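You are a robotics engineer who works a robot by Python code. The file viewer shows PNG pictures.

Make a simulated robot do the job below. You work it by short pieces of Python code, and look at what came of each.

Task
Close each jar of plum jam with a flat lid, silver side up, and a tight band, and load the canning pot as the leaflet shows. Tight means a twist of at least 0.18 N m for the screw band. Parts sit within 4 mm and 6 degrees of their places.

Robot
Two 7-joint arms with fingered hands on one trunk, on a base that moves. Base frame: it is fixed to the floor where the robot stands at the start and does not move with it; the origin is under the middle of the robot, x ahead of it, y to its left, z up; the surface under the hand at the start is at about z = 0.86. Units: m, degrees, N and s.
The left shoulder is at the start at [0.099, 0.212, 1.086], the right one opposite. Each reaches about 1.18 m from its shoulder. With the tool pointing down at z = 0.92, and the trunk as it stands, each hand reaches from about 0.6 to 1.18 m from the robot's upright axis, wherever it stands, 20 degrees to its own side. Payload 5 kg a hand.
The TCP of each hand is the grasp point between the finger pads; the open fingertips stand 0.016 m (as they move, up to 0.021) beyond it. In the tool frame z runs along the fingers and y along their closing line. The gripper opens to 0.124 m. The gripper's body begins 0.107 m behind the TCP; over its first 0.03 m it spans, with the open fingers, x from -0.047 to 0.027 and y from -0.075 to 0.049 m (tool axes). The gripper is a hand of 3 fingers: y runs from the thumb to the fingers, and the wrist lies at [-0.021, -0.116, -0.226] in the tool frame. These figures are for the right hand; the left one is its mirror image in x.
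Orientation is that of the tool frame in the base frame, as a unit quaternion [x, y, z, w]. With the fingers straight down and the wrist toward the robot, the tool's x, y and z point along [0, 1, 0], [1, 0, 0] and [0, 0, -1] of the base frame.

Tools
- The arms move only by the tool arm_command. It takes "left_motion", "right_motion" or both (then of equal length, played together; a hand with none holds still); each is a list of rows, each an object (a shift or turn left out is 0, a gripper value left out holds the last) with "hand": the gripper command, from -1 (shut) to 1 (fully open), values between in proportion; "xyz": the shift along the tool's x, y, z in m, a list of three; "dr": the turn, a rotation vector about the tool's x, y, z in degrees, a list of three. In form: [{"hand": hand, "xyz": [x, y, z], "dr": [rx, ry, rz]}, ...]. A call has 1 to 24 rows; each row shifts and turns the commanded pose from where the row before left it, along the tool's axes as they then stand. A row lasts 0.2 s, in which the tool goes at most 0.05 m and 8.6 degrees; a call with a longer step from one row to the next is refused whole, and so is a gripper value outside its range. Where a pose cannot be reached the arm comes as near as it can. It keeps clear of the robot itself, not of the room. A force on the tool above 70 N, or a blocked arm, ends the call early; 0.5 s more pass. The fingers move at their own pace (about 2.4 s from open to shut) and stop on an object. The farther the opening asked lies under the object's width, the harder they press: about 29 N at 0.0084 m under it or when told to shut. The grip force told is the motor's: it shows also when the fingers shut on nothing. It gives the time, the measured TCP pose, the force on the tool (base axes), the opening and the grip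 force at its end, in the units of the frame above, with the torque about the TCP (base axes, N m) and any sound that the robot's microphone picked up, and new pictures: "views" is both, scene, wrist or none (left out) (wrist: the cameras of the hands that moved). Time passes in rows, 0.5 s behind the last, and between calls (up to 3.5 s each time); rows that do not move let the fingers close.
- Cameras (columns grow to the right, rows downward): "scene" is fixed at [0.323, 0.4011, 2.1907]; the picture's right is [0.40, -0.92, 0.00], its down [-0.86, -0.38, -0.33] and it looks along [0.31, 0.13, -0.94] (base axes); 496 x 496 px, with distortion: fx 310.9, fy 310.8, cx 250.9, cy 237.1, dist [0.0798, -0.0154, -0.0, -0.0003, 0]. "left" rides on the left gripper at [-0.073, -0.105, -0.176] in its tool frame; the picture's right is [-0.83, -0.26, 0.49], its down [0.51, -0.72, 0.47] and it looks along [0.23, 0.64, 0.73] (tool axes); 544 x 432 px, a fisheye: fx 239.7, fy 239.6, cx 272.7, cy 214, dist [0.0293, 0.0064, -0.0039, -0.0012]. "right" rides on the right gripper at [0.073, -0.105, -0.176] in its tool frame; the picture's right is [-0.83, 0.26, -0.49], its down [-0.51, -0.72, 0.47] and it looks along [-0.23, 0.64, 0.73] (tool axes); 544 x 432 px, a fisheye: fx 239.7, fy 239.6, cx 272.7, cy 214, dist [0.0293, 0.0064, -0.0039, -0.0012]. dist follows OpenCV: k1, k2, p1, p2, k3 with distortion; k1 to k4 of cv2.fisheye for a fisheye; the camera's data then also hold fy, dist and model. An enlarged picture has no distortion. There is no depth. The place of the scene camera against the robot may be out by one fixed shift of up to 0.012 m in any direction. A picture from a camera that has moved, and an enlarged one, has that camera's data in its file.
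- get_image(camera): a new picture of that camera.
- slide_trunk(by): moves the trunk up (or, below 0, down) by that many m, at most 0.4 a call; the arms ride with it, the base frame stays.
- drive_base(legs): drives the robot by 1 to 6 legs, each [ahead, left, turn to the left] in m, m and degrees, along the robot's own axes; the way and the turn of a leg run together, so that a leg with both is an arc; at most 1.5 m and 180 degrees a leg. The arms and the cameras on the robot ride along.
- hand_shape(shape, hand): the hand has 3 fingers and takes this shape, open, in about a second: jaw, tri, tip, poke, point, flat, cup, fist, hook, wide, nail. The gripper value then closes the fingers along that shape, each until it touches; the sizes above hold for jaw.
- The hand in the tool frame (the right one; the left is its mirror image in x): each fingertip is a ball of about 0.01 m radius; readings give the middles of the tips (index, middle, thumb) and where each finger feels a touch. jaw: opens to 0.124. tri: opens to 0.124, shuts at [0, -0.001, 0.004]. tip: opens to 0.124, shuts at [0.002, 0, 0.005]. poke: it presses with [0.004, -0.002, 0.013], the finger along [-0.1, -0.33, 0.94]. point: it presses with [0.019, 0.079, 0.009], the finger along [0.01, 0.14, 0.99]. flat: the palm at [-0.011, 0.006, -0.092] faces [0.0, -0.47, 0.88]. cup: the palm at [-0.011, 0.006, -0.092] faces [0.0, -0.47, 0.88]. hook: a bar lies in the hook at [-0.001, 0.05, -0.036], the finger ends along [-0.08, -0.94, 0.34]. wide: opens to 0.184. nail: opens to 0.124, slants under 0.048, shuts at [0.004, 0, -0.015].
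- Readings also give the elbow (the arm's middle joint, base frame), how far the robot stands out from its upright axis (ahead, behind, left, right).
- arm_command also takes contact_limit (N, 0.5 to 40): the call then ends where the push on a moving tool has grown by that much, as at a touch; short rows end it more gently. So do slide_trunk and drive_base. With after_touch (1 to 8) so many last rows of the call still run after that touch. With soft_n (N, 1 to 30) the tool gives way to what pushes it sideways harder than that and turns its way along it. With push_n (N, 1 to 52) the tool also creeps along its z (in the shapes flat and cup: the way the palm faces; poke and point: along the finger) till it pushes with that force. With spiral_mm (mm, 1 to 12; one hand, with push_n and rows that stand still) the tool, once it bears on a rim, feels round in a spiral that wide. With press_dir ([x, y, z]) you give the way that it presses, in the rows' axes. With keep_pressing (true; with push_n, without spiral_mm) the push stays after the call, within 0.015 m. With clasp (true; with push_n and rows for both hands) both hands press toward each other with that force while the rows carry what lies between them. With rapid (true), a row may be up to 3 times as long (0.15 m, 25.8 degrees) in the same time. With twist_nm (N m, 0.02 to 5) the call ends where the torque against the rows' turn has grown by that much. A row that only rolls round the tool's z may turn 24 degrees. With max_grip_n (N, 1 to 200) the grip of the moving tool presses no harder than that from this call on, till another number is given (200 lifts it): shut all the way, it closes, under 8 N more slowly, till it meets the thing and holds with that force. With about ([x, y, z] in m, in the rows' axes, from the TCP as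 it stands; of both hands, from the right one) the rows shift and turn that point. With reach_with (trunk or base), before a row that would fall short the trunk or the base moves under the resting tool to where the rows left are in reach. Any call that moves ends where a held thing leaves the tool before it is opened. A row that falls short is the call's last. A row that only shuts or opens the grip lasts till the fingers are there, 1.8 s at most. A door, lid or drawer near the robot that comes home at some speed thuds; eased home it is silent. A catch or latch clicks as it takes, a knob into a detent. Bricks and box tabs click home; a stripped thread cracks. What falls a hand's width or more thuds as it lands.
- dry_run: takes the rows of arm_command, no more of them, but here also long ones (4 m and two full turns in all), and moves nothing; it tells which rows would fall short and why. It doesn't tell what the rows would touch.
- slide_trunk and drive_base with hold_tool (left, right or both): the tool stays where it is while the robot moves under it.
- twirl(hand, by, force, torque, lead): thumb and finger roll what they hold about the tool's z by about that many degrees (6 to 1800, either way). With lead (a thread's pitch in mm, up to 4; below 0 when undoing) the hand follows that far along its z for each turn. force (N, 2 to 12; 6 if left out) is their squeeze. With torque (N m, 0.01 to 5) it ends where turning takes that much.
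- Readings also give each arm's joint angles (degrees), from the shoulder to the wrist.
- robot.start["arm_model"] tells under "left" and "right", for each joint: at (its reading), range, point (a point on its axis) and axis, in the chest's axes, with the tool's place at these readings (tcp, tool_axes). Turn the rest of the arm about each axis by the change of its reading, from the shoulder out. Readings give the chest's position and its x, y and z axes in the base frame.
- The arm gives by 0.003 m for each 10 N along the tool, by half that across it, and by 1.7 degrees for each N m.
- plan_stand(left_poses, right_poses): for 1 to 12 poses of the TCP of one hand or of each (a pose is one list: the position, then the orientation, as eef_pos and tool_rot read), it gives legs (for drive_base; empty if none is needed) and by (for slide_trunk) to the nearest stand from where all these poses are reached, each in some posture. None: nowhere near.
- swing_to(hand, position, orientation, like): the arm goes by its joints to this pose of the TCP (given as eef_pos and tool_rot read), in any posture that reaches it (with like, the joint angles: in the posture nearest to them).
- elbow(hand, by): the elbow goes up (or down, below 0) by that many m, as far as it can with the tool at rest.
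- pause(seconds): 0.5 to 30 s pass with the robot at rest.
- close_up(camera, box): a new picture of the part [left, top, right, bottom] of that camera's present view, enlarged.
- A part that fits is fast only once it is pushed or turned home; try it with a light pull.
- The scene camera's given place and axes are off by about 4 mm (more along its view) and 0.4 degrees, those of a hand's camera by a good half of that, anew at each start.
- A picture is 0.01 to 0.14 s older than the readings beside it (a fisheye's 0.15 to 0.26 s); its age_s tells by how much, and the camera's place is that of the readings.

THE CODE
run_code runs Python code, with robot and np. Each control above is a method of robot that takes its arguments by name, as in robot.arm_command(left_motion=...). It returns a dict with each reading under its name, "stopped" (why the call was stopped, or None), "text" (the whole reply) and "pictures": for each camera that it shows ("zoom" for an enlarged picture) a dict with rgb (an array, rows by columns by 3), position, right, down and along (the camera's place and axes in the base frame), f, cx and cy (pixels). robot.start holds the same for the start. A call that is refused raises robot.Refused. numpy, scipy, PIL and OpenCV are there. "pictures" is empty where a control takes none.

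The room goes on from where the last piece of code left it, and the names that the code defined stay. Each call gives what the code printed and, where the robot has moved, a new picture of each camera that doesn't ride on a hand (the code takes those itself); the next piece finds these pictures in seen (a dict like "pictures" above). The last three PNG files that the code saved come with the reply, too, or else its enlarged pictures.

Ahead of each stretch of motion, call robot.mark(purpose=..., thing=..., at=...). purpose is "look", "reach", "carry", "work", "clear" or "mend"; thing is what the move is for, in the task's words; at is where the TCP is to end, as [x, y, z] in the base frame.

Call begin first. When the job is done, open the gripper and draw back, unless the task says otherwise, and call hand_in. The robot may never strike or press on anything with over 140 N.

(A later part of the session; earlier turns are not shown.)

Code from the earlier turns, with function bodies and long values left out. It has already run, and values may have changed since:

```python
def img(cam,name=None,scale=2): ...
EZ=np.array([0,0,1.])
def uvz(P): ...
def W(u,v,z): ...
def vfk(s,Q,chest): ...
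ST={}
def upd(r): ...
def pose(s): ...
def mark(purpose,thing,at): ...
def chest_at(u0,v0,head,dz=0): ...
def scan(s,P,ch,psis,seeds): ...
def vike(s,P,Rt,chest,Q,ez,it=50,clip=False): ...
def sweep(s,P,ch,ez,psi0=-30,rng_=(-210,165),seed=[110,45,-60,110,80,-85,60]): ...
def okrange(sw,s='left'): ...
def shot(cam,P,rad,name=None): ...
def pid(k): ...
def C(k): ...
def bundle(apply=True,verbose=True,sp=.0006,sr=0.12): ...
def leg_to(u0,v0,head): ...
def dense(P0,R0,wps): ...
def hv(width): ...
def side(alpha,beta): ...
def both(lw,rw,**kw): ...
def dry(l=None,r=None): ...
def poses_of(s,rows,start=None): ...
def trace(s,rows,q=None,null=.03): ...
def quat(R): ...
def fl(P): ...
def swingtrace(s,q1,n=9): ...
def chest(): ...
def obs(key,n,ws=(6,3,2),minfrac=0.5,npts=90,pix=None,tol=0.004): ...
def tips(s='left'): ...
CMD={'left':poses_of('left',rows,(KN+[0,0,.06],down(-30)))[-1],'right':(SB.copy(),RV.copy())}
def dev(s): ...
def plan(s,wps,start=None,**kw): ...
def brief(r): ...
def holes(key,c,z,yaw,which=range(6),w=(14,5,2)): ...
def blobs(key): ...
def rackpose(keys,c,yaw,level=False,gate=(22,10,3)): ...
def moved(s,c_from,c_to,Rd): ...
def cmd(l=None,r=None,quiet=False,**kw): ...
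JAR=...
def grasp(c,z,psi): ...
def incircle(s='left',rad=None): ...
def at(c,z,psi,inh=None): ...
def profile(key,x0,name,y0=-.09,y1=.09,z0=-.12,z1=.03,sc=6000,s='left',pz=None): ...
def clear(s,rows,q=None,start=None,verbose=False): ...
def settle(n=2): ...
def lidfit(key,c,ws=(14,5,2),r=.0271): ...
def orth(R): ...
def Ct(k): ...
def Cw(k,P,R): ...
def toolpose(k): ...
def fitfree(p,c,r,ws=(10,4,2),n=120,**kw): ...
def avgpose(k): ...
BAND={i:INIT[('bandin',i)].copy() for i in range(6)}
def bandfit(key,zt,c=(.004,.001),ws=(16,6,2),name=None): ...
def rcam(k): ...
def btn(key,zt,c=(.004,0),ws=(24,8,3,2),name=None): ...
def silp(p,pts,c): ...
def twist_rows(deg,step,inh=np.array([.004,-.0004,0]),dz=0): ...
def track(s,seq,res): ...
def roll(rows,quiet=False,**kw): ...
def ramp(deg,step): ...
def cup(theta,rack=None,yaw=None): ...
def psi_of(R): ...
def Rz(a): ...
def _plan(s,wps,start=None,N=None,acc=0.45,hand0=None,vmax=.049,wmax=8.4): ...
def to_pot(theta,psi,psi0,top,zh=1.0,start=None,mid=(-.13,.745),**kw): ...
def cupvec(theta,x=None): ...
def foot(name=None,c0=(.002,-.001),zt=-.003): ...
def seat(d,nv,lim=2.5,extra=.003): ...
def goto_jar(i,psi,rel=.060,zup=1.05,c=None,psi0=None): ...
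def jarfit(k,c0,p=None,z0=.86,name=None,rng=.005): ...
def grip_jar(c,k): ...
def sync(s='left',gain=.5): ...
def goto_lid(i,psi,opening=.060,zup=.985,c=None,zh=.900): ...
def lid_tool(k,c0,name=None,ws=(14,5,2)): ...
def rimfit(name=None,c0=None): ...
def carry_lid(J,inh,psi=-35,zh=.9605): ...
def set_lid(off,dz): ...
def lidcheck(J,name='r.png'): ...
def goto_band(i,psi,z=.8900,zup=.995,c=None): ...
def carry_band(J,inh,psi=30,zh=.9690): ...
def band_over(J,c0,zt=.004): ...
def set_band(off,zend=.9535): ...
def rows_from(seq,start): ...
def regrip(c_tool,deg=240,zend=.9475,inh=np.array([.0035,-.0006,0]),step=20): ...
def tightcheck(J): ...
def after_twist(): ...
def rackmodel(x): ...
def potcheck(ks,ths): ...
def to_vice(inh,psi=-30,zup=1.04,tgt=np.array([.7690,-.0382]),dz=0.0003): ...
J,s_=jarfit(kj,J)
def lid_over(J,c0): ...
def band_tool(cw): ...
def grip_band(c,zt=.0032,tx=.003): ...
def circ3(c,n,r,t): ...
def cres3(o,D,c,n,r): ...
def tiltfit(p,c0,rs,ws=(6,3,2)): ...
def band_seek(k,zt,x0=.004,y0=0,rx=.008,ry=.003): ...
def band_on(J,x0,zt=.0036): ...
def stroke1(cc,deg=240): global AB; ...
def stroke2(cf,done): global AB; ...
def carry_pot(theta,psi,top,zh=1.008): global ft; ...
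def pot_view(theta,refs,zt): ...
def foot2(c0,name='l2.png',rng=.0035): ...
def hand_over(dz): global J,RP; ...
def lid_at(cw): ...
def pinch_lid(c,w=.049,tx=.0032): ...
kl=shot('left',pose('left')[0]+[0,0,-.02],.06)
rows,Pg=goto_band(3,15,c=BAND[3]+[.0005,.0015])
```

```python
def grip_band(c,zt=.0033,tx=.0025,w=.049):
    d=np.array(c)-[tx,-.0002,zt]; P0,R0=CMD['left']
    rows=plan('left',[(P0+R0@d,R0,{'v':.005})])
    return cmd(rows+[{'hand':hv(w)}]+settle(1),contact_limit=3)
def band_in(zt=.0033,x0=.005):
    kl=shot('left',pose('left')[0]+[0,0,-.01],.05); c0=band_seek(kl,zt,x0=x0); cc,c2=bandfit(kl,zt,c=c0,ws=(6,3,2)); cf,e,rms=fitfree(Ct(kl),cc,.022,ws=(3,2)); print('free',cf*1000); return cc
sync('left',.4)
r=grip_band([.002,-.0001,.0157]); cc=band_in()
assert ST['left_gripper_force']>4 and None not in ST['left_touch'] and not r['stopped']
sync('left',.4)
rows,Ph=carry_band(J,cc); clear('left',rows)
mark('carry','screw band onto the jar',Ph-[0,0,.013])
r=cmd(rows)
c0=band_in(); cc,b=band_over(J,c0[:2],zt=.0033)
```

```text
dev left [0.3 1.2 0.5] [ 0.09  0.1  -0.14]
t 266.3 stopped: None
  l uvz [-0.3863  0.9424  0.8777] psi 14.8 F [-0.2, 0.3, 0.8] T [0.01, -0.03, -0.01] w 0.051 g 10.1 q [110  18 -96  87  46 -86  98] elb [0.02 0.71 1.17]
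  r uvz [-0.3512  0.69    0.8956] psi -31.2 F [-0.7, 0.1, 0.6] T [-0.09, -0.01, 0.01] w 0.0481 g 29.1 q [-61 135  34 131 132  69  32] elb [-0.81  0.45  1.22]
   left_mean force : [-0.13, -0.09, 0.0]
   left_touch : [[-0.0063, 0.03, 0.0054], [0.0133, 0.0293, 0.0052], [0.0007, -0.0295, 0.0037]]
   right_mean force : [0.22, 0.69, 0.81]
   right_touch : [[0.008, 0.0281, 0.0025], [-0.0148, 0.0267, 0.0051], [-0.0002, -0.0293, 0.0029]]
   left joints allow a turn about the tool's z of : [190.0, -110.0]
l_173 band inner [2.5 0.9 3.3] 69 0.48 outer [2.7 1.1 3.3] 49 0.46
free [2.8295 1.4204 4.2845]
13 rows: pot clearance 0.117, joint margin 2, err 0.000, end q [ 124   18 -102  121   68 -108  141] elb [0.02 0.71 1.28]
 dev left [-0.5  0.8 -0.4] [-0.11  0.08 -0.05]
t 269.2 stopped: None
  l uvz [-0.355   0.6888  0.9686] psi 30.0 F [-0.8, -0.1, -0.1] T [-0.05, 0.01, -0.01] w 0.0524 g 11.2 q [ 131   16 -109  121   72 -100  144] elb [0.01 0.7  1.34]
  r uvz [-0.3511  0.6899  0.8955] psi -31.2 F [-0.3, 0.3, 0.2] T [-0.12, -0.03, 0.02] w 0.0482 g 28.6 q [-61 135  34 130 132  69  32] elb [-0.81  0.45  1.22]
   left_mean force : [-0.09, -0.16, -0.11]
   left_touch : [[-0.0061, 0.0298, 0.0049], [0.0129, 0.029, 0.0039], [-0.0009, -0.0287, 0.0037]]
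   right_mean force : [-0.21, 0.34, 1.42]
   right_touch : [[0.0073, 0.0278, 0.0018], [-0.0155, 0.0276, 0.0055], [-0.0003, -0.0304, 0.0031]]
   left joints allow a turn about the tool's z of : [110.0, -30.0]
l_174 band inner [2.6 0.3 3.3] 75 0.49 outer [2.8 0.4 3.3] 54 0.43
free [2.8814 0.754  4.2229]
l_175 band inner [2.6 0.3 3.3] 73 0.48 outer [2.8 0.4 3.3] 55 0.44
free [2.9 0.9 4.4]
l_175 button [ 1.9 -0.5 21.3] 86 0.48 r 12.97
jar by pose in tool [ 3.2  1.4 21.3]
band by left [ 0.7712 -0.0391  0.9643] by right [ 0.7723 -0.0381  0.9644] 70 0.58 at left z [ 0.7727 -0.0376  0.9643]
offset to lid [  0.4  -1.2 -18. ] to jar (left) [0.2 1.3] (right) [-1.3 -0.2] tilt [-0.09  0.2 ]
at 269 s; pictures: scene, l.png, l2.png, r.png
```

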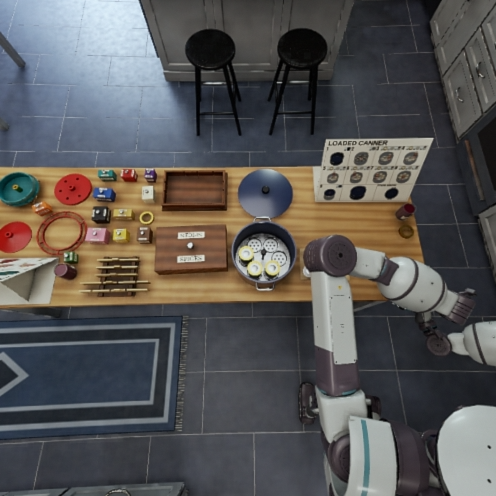

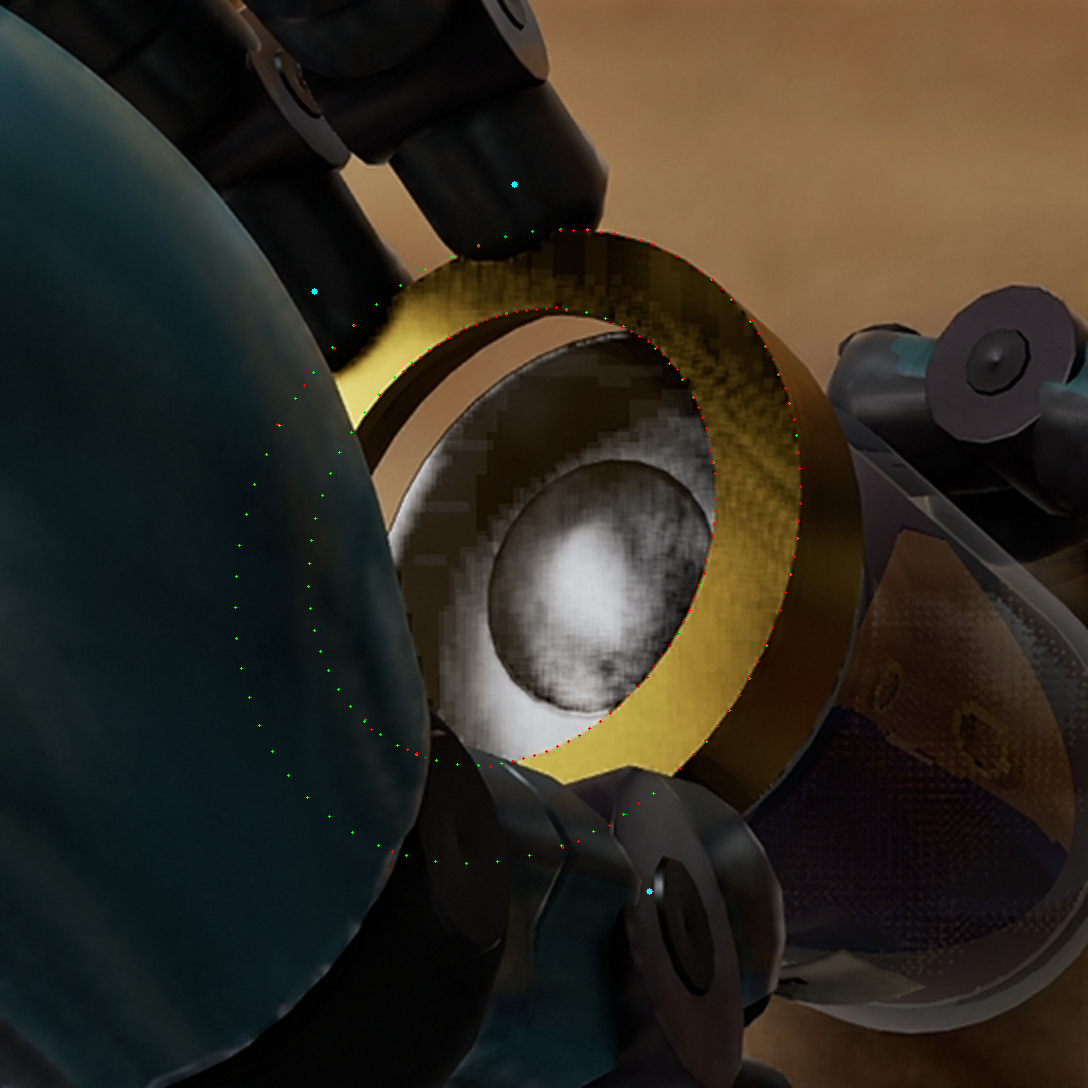

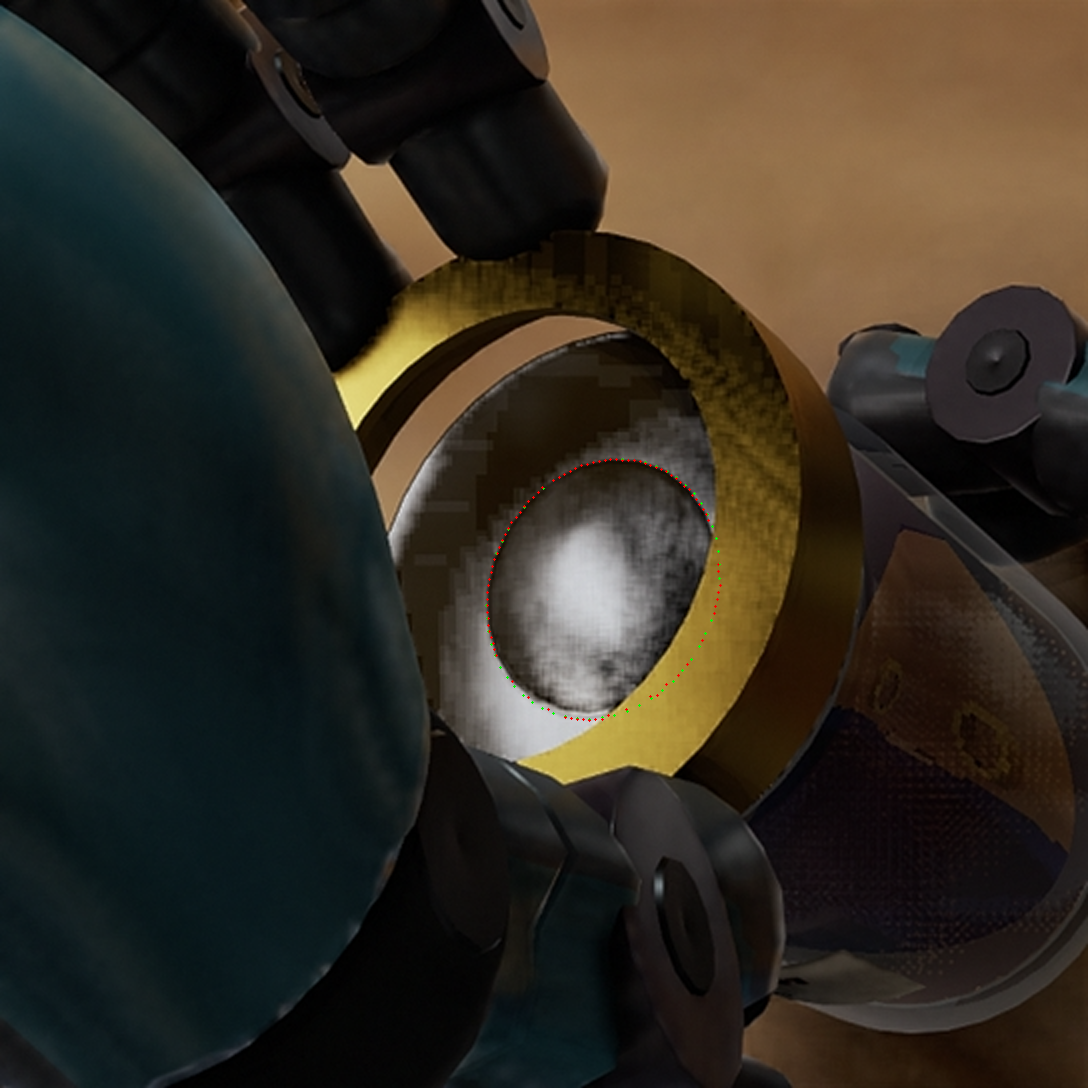

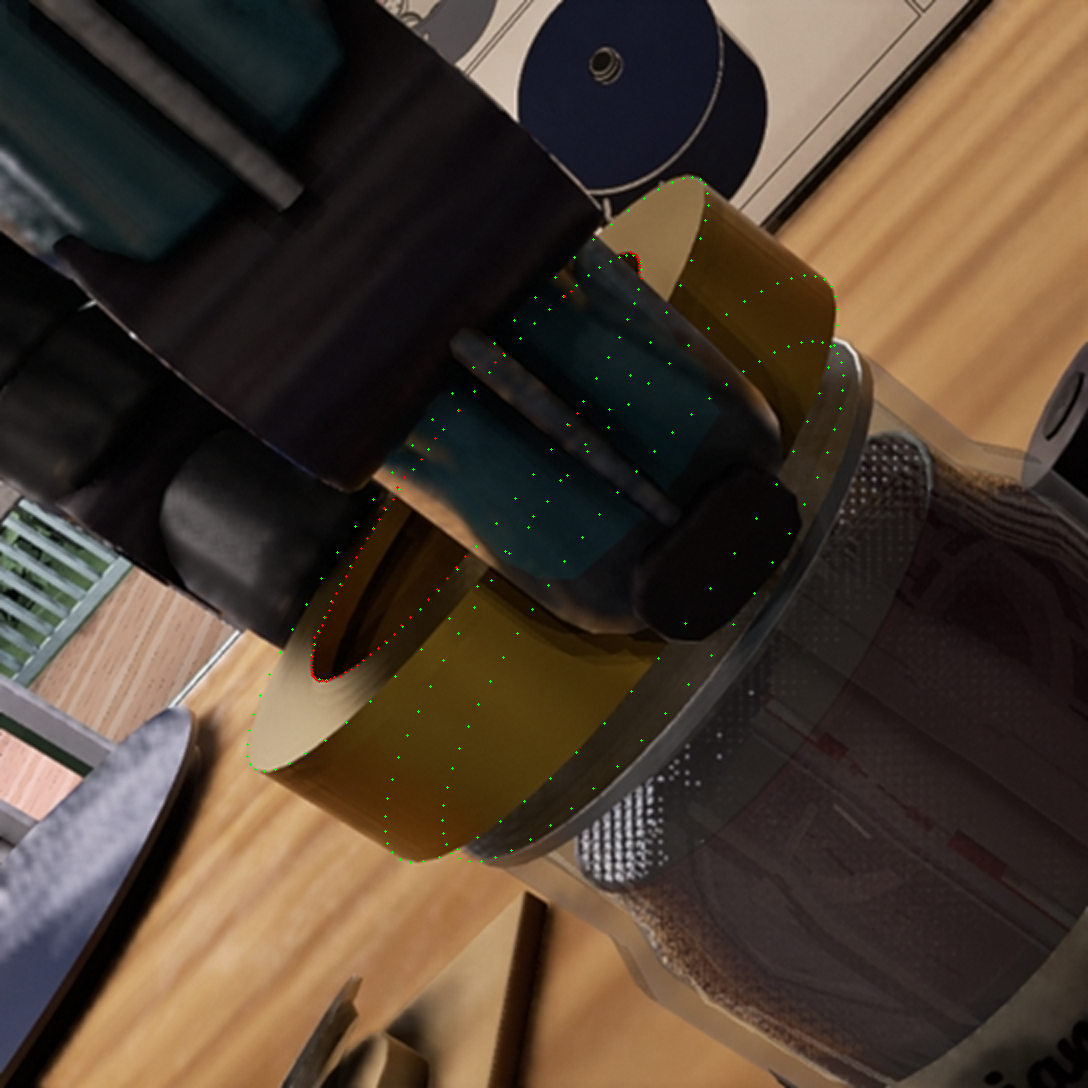

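```python
sync('left',.4)
r=set_band([-.0001,-.0009])
cc=band_on(J,.003)
z=pose('left')[0][2]; print(z)
if .9535<z<.9585:
    sync('left',.3); tot,c1=stroke1(cc)
```

```text
dev left [ 0.8 -0.3  0. ] [-0.23  0.06 -0.03]
t 271.1 stopped: stopped in row 6 (left hand): the force on the tool changed by as much as was asked; the commanded pose now lies on the row's line, as far along as the tool got
  l uvz [-0.3547  0.6876  0.9565] psi 30.0 F [-0.6, 0.5, 1.1] T [0.02, -0.04, -0.05] w 0.0524 g 11.6 q [ 130   16 -110  121   71 -100  144] elb [0.   0.7  1.33]
  r uvz [-0.3512  0.6899  0.8956] psi -31.2 F [-0.1, 0.4, 1.1] T [-0.09, 0.0, -0.02] w 0.0482 g 30.1 q [-61 135  34 130 132  69  32] elb [-0.81  0.45  1.22]
   left_touch : [[-0.0059, 0.0309, 0.0049], [0.013, 0.0295, 0.0048], [0.0004, -0.0286, 0.0032]]
   right_touch : [[0.0074, 0.0282, 0.0024], [-0.0154, 0.0279, 0.005], [-0.0004, -0.03, 0.0034]]
   left joints allow a turn about the tool's z of : [110.0, -30.0]
   stopped in row 6 (left hand) : the force on the tool changed by as much as was asked; the commanded pose now lies on the row's line, as far along as the tool got
l_177 band inner [2.9 0.6 3.6] 81 0.39 outer [3.  0.6 3.6] 57 0.3
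l_177 button [ 3.   0.3 10.1] 102 0.44 r 13.0
[ 2.3703  1.7972 10.1079]
centre [2.9 0.4 3.4] tilt [-0.2  0.2] rms 0.108 147
0.9565
16 rows 240.0
 dev [ 0.1 -1.4  0.7] [0.17 0.05 0.05]
t 274.8 stopped: None
  l uvz [-0.3505  0.6874  0.9537] psi 150.0 F [-0.8, 0.8, 2.3] T [0.0, 0.06, 0.02] w 0.0524 g 12.3 q [ 116   17  -95   92  120 -105 -122] elb [0.01 0.71 1.23]
  r uvz [-0.3514  0.6898  0.8954] psi -31.2 F [0.7, -1.3, 0.4] T [-0.07, 0.06, -0.01] w 0.0479 g 29.3 q [-62 135  34 130 132  69  32] elb [-0.81  0.45  1.22]
   left_touch : [[-0.0053, 0.0293, 0.0045], [0.0115, 0.0286, 0.004], [-0.0001, -0.0288, 0.003]]
   right_touch : [[0.0085, 0.027, 0.0025], [-0.0154, 0.0285, 0.0051], [0.0, -0.0303, 0.0028]]
   left joints allow a turn about the tool's z of : [60.0, -270.0]
l_179 band inner [ 2.7 -0.5  2. ] 61 0.43 outer [ 2.9 -0.2  2. ] 62 0.53
[3.5425 0.8827 4.8254]
r inner [ 0.7674 -0.0438  0.9516] 109 0.7640895857597743
at 275 s; pictures: scene, l.png, r.png
```

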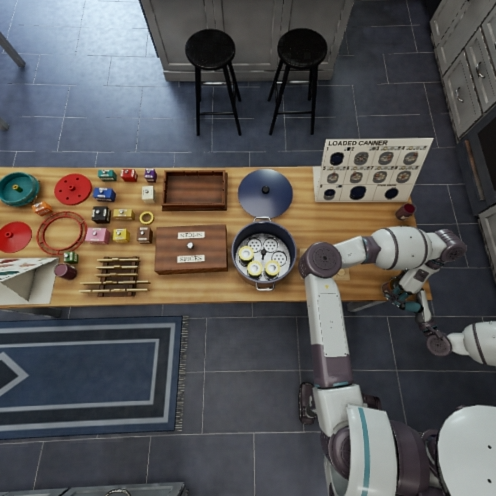

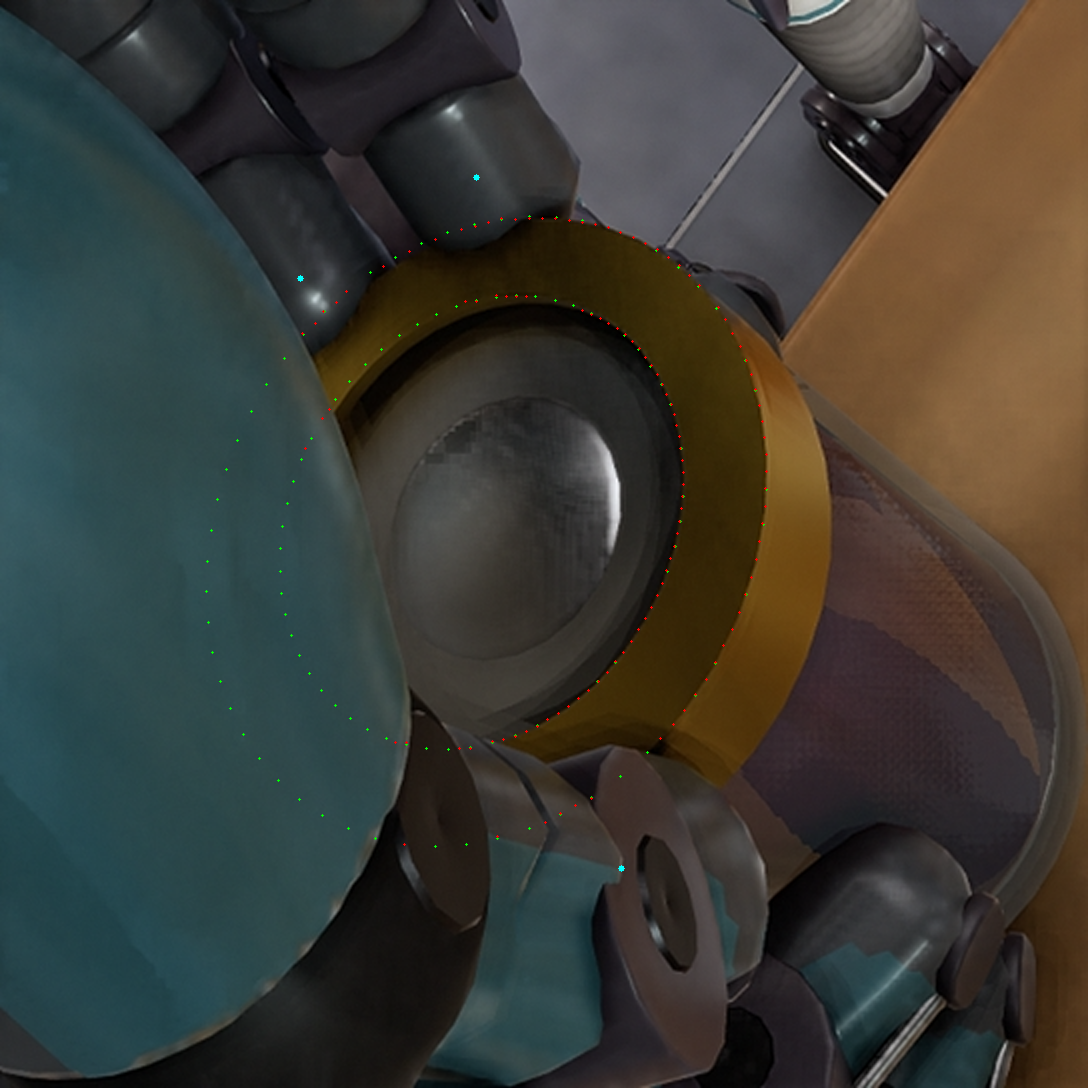

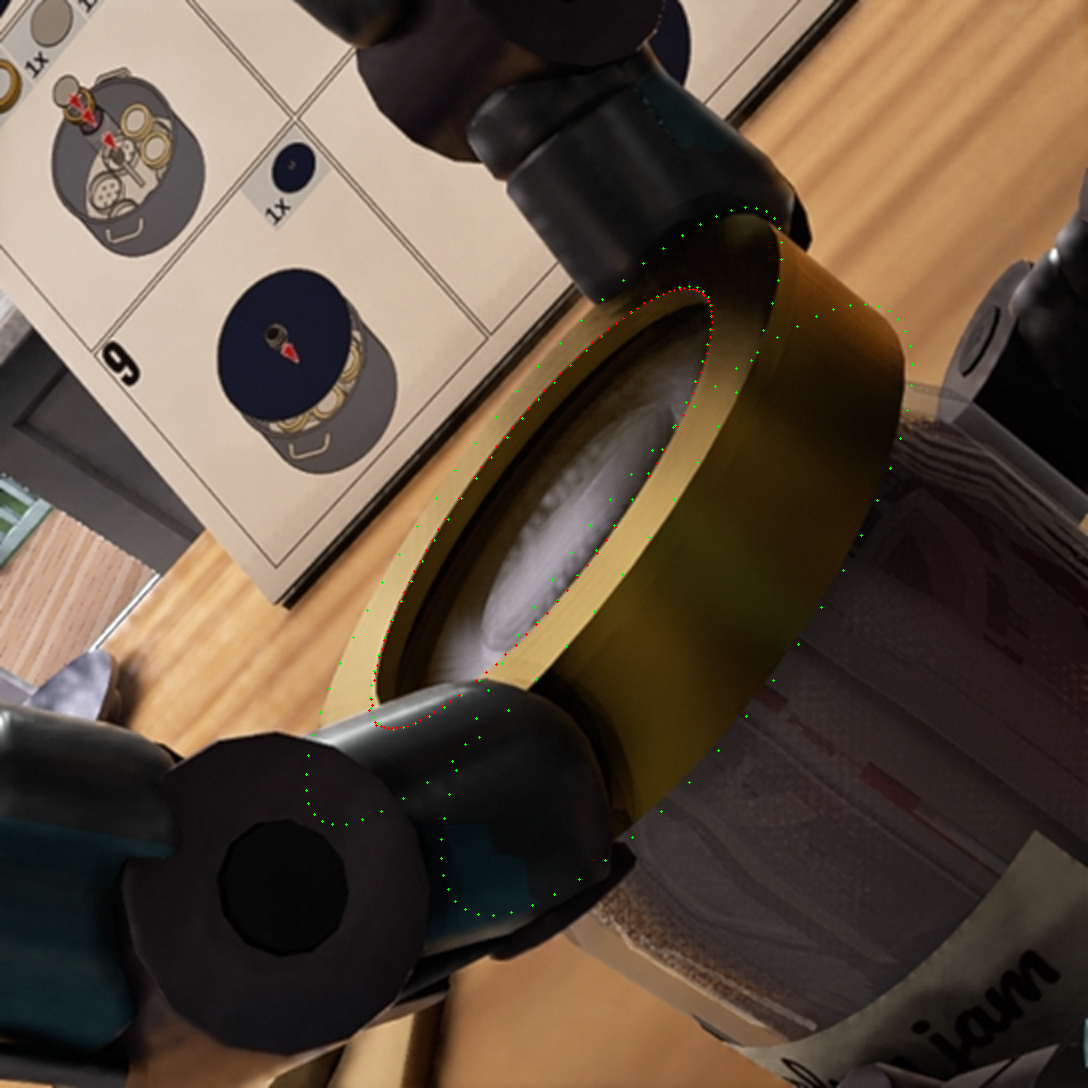

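```python
def second_turn(c1,tot):
    sync('left',.4)
    r=cmd(regrip(c1,deg=tot,zend=.9490),rapid=True)
    kl=shot('left',pose('left')[0]+[0,0,-.01],.05); P,R=avgpose(kl); zt=P[2]-.9505; c0=band_seek(kl,zt,x0=.0035,rx=.005,ry=.004); cc,c2=bandfit(kl,zt,c=c0,ws=(6,3,2)); cf,e,rms=fitfree(Ct(kl),cc,.022,ws=(3,2)); print(cf*1000)
    assert np.linalg.norm(cf-[.003,-.0008,-.0035])<.006
    r=stroke2((cf+cc)/2-[0,0,.001],tot); return tightcheck(J)
top=second_turn(np.array([.0031,.0003]),tot)
```

```text
dev left [-1.1  0.3 -0.5] [-0.15  0.03  0.07]
t 279.8 stopped: None
  l uvz [-0.3569  0.689   0.9481] psi 30.1 F [-0.2, 0.4, 1.3] T [0.0, 0.04, 0.0] w 0.0733 g 0.1 q [ 123   17 -104  120   66 -106  142] elb [0.01 0.71 1.28]
  r uvz [-0.3513  0.6901  0.8955] psi -31.1 F [0.7, 0.9, 1.7] T [-0.05, -0.03, 0.02] w 0.0474 g 29.2 q [-62 135  34 130 132  69  32] elb [-0.81  0.45  1.22]
   left_mean force : [-0.19, 0.26, -0.24]
   right_mean force : [0.66, 1.01, 1.33]
   right_touch : [[0.0078, 0.0284, 0.0022], [-0.0156, 0.0276, 0.0054], [0.0013, -0.0299, 0.0032]]
   left joints allow a turn about the tool's z of : [110.0, -30.0]
l_181 band inner [ 4.1  0.6 -2.4] 76 0.33 outer [ 4.4  0.7 -2.4] 70 0.29
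[ 3.9421  0.2248 -3.0748]
shift [ 1.0451  1.2296 -0.2243]
 dev [-1.5  0.2  0. ] [ 0.34 -0.18 -0.02]
t 285.3 stopped: stopped in row 19 (left hand): the torque grew by the amount asked; the commanded pose is now the measured one
  l uvz [-0.35    0.6875  0.9456] psi 159.5 F [1.8, 0.5, 0.0] T [0.0, 0.01, 0.36] w 0.0509 g 17.8 q [ 114   18  -95   92  121 -101 -115] elb [0.02 0.71 1.22]
  r uvz [-0.3516  0.6902  0.8952] psi -32.1 F [-0.7, 1.4, -0.2] T [-0.11, -0.06, -0.27] w 0.0473 g 28.6 q [-62 135  34 130 132  70  31] elb [-0.81  0.46  1.22]
   left_touch : [[-0.0069, 0.0285, 0.0047], [0.0137, 0.0279, 0.0052], [-0.0005, -0.0296, 0.0027]]
   right_touch : [[0.0081, 0.0271, 0.0031], [-0.0158, 0.0278, 0.0051], [0.0012, -0.0294, 0.003]]
   left joints allow a turn about the tool's z of : [70.0, -260.0]
   stopped in row 19 (left hand) : the torque grew by the amount asked; the commanded pose is now the measured one
r inner [ 0.7709 -0.0404  0.9481] 105 0.44
l_183 band inner [ 3.2 -0.7 -2.4] 70 0.34 outer [ 3.3 -0.7 -2.4] 60 0.44
[ 3.2204 -0.6375 -2.2044]
at 285 s; pictures: scene, r.png, l.png
```

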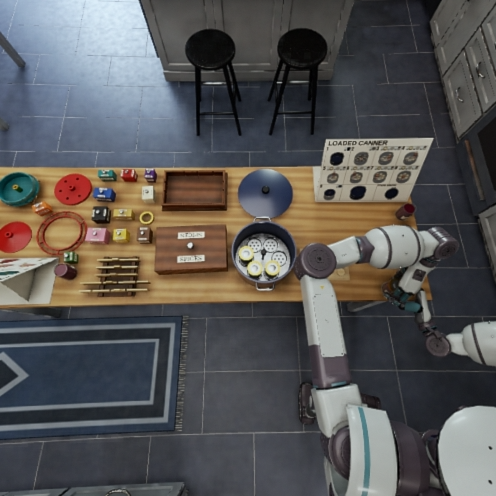

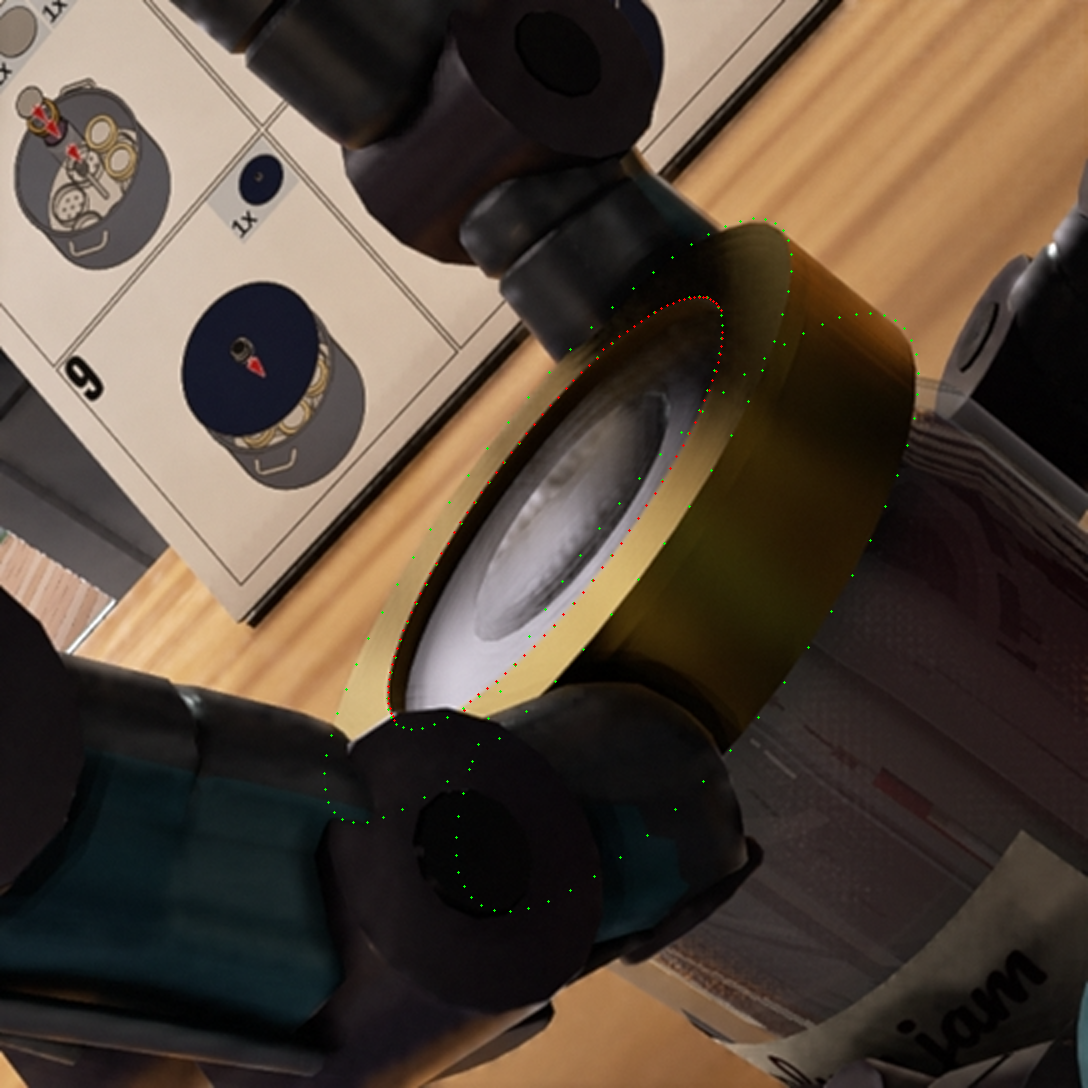

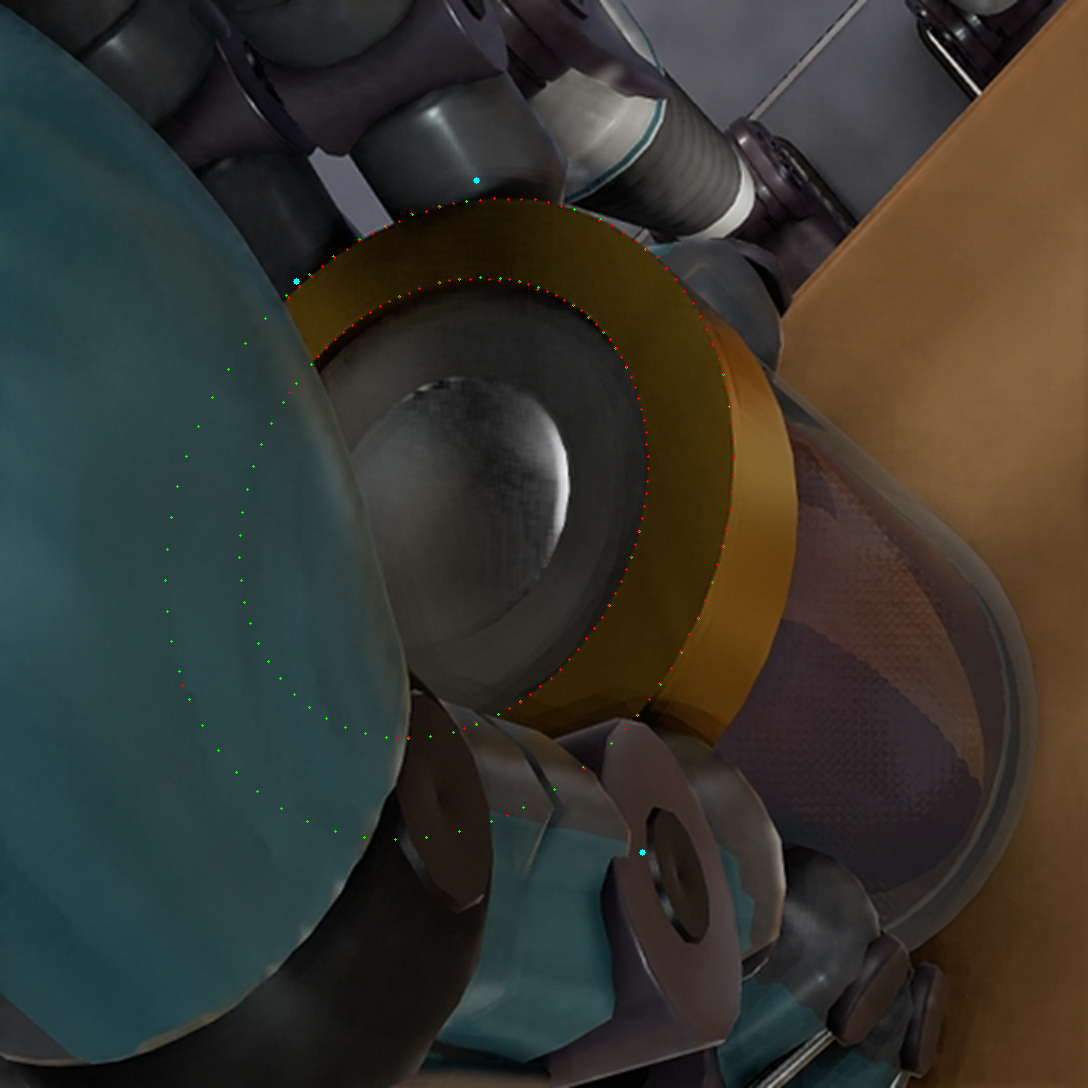

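```python
rows,Ph,wm=carry_pot(270,12,top)
for P,R in poses_of('left',rows,CMD['left']): print(uvz(P+R@top).round(3),round(psi_of(R)),end=' | ')
mark('carry','closed jar of plum jam to its cup in the rack',Ph-[0,0,.046])
L=[{}]+rows+settle(); Rr=[{'hand':hv(.09)}]+settle(len(L)-1)
r=cmd(L,Rr,**({'rapid':True} if wm>8.5 else {}))
fw=pot_view(270,(150,210),top[2])
```

```text
foot expected [ 0.0029 -0.0008  0.0858]
wmax 13
21 rows: pot clearance 0.161, joint margin 15, err 0.000, end q [113  81 -87 126  54 -76  71] elb [0.43 0.42 1.23]
[-0.353  0.687  0.961] 163 | [-0.353  0.687  0.991] 173 | [-0.346  0.689  1.024] -175 | [-0.325  0.695  1.047] -162 | [-0.29   0.704  1.061] -149 | [-0.254  0.713  1.073] -137 | [-0.217  0.723  1.086] -124 | [-0.181  0.732  1.097] -112 | [-0.147  0.742  1.105] -99 | [-0.115  0.751  1.111] -87 | [-0.084  0.761  1.114] -74 | [-0.054  0.77   1.115] -62 | [-0.025  0.78   1.115] -49 | [0.003 0.789 1.115] -37 | [0.032 0.798 1.115] -24 | [0.06  0.808 1.115] -12 | [0.088 0.817 1.114] 1 | [0.099 0.82  1.087] 7 | [0.099 0.82  1.054] 9 | [0.099 0.82  1.022] 11 | [0.099 0.82  1.008] 12 |  dev left [-1.2  1.5  0.9] [ 0.11 -0.16 -0.15]
 dev right [ 0.5  0.2 -0.1] [-0.02  0.13 -0.07]
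t 291.7 stopped: None
  l uvz [0.0947 0.823  1.0067] psi 11.9 F [-0.4, -0.5, -2.7] T [-0.03, -0.05, 0.02] w 0.0511 g 17.6 q [ 129   81 -104  125   55  -74   72] elb [0.43 0.42 1.26]
  r uvz [-0.3511  0.6904  0.8951] psi -31.7 F [-0.1, 0.7, -0.1] T [-0.02, -0.06, 0.01] w 0.0895 g 0.0 q [-62 135  34 130 132  70  32] elb [-0.81  0.45  1.22]
   left_mean force : [-0.04, 0.23, -3.93]
   left_touch : [[-0.0073, 0.0275, 0.0046], [0.0137, 0.0285, 0.0041], [-0.0002, -0.0289, 0.0038]]
   right_mean force : [-0.11, -0.13, -0.24]
   left joints allow a turn about the tool's z of : [230.0, -100.0]
   right joints allow a turn about the tool's z of : [160.0, -360.0]
l_185 band inner [ 4.6 -0.2 -2.2] 65 0.46 outer [ 4.8 -0.  -2.2] 48 0.38
foot [ 3.2 -0.8 84.8] 84 0.49
foot world [0.708  0.4271 0.9207] by pose [-1.2  0.6]
150 band [0.606  0.5016 0.9605] 120 0.16 [0.6063 0.5007 0.9615] 120 0.19 offset by it [-2.7  1.1]
210 band [0.6365 0.4369 0.9603] 88 0.21 [0.6366 0.4364 0.961 ] 117 0.41 offset by it [-2.5  1.1]
no holes
at 292 s; pictures: scene, l.png, l2.png, s.png
```

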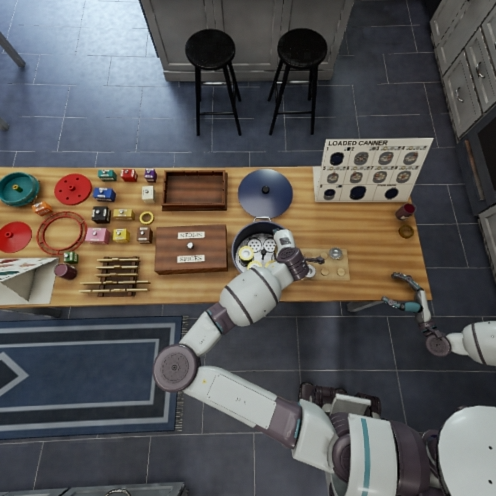

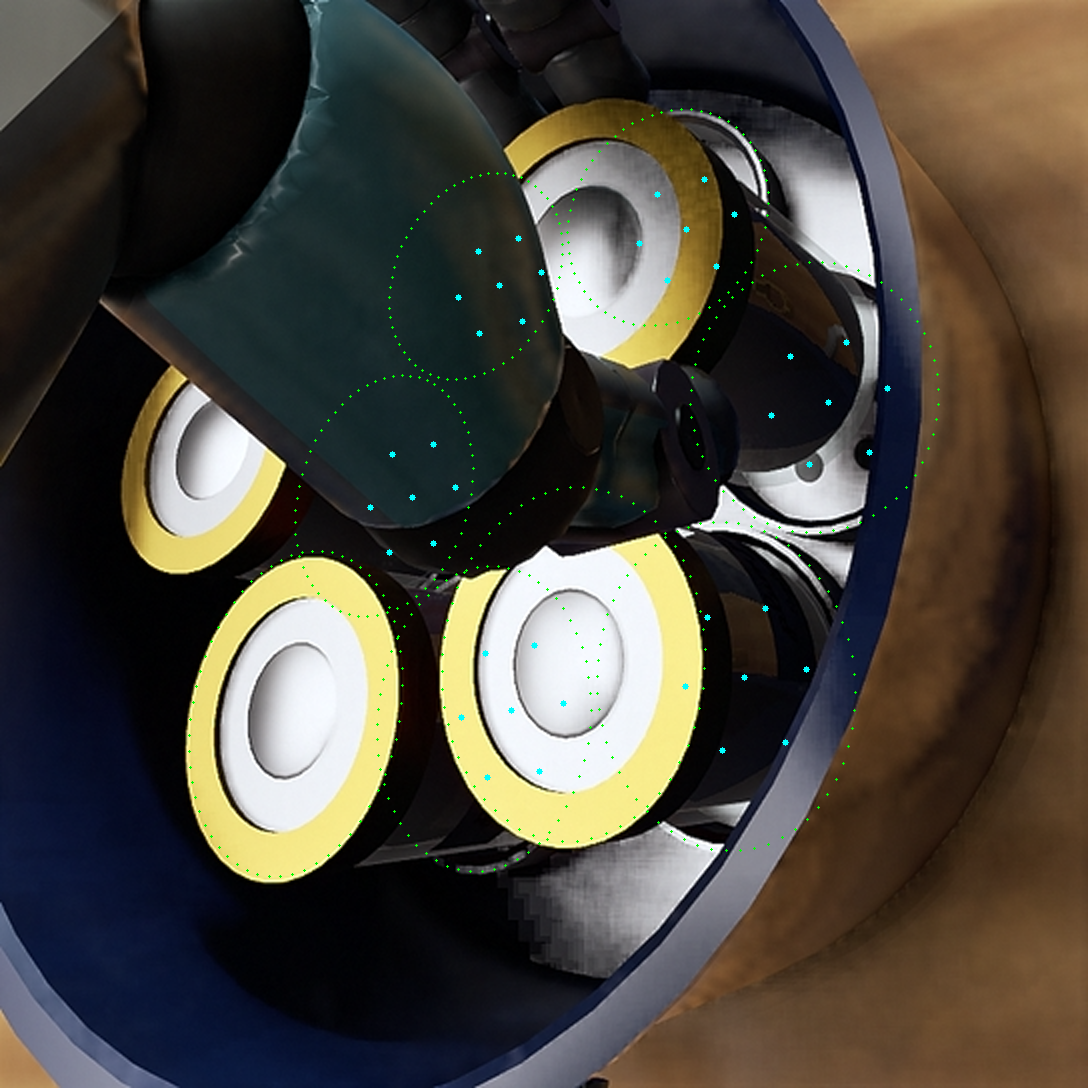

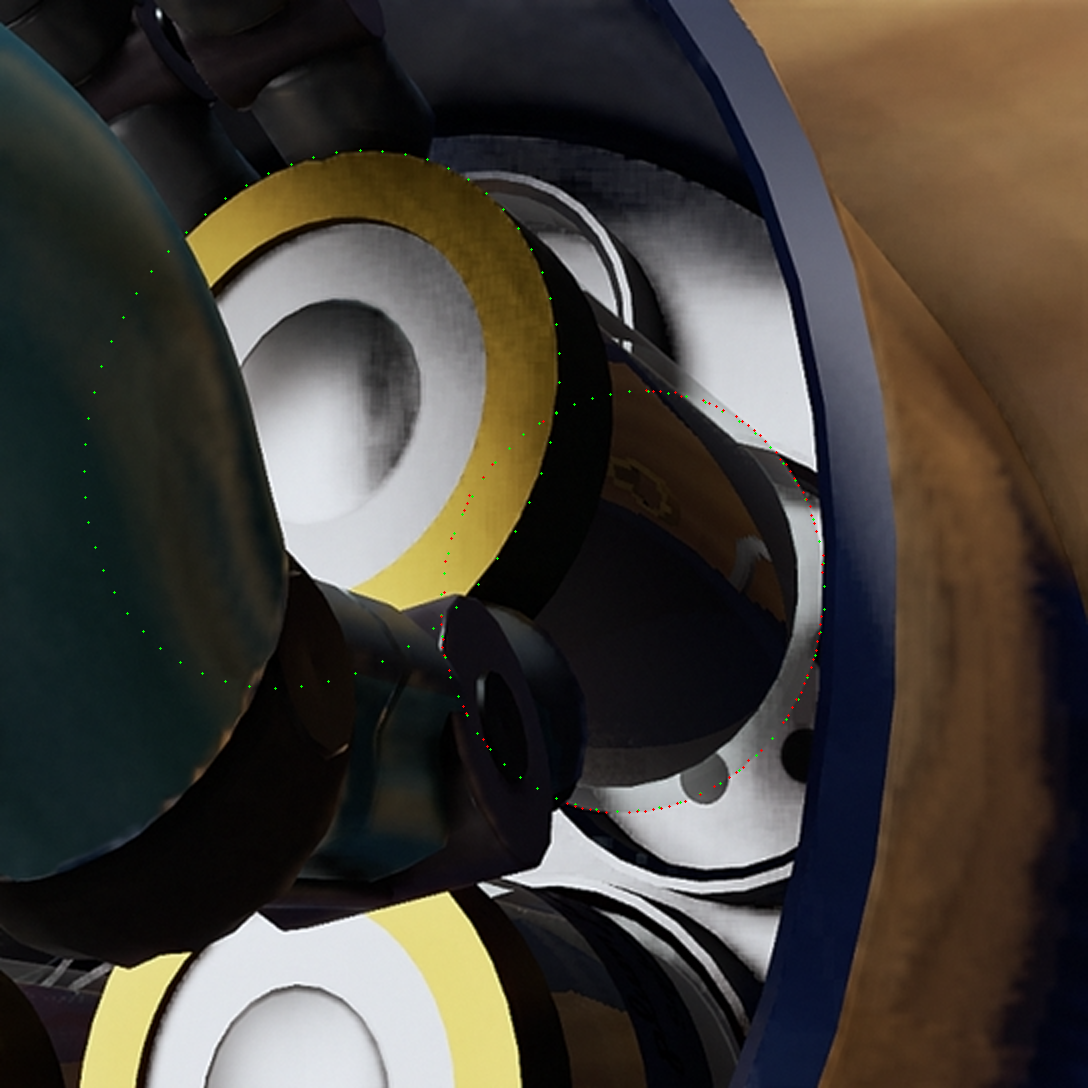

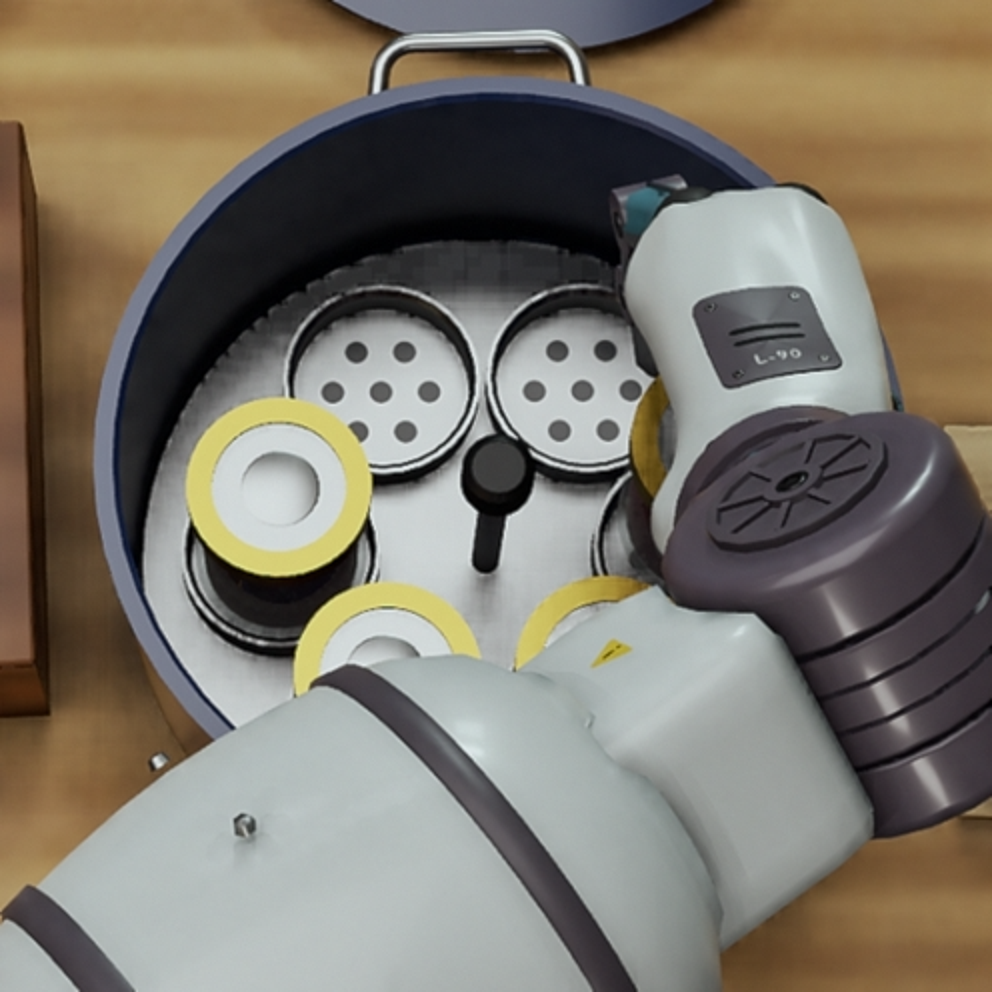

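```python
sync('left',.4); R0=CMD['left'][1]
d=R0.T@np.array([-.0017,.0005,.8735-fw[2]]); nv=R0.T@-EZ
r=seat(d,nv)
img('left','l.png')
```

```text
dev left [ 0.6  0.5 -0. ] [ 0.07 -0.1  -0.09]
t 294.6 stopped: stopped in row 11 (left hand): the force on the tool changed by as much as was asked; the commanded pose now lies on the row's line, as far along as the tool got
  l uvz [0.0972 0.8213 0.9592] psi 11.9 F [0.0, -0.5, -3.7] T [-0.04, -0.04, 0.0] w 0.0514 g 19.5 q [ 124   81 -105  125   50  -70   75] elb [0.43 0.42 1.24]
  r uvz [-0.3499  0.6904  0.8949] psi -31.7 F [0.4, 0.0, 0.5] T [-0.01, -0.01, 0.01] w 0.0895 g 0.1 q [-62 135  34 130 132  70  32] elb [-0.81  0.45  1.22]
   left_touch : [[-0.0071, 0.0277, 0.0057], [0.0151, 0.0286, 0.0041], [0.0005, -0.0286, 0.0031]]
   left joints allow a turn about the tool's z of : [230.0, -100.0]
   stopped in row 11 (left hand) : the force on the tool changed by as much as was asked; the commanded pose now lies on the row's line, as far along as the tool got
sank 0.047499999999999876 of 0.0471646869097948
at 295 s; pictures: scene, l.png
```

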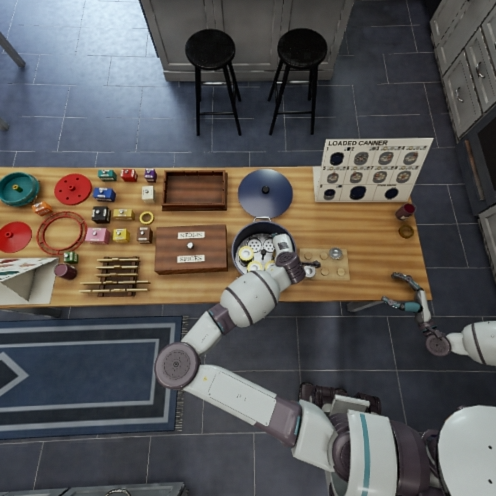

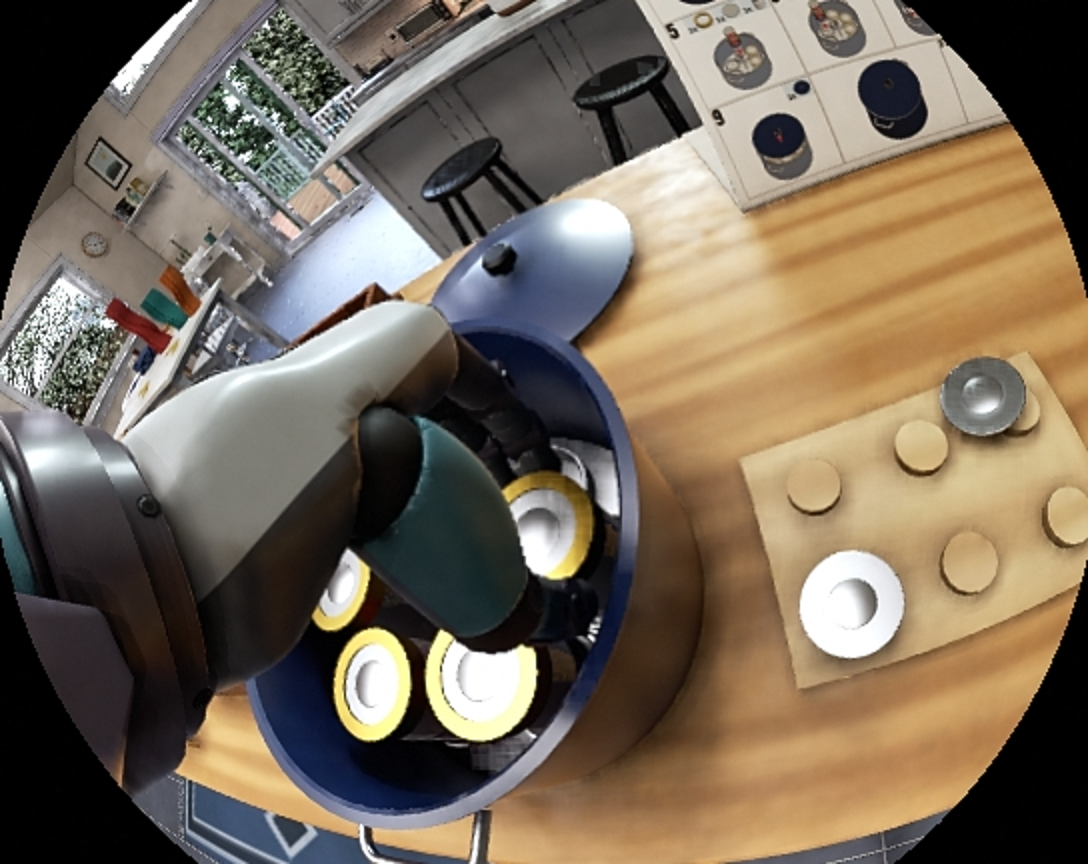

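```python
L2=W(-.150,.845,.874); kA=shot('left',L2,.05,'l.png'); PA=avgpose(kA); kB=shot('right',L2,.05,'r.png'); PB=avgpose(kB); kS=shot('scene',L2,.07,'s.png')
kC=shot('left',[.9787,.6067,.895],.06); PC=avgpose(kC)
sync('left',.4)
rows,Pg=goto_jar(4,-10,c=JAR[4]+[.0005,.001]); clear('left',rows); dry(rows)
```

```text
19 rows: pot clearance 0.128, joint margin 18, err 0.000, end q [113  11 -90  69  54 -70  64] elb [-0.03  0.71  1.21]
19 rows; ['every row is in reach']
at 295 s; pictures: scene, l.png, r.png, s.png
```

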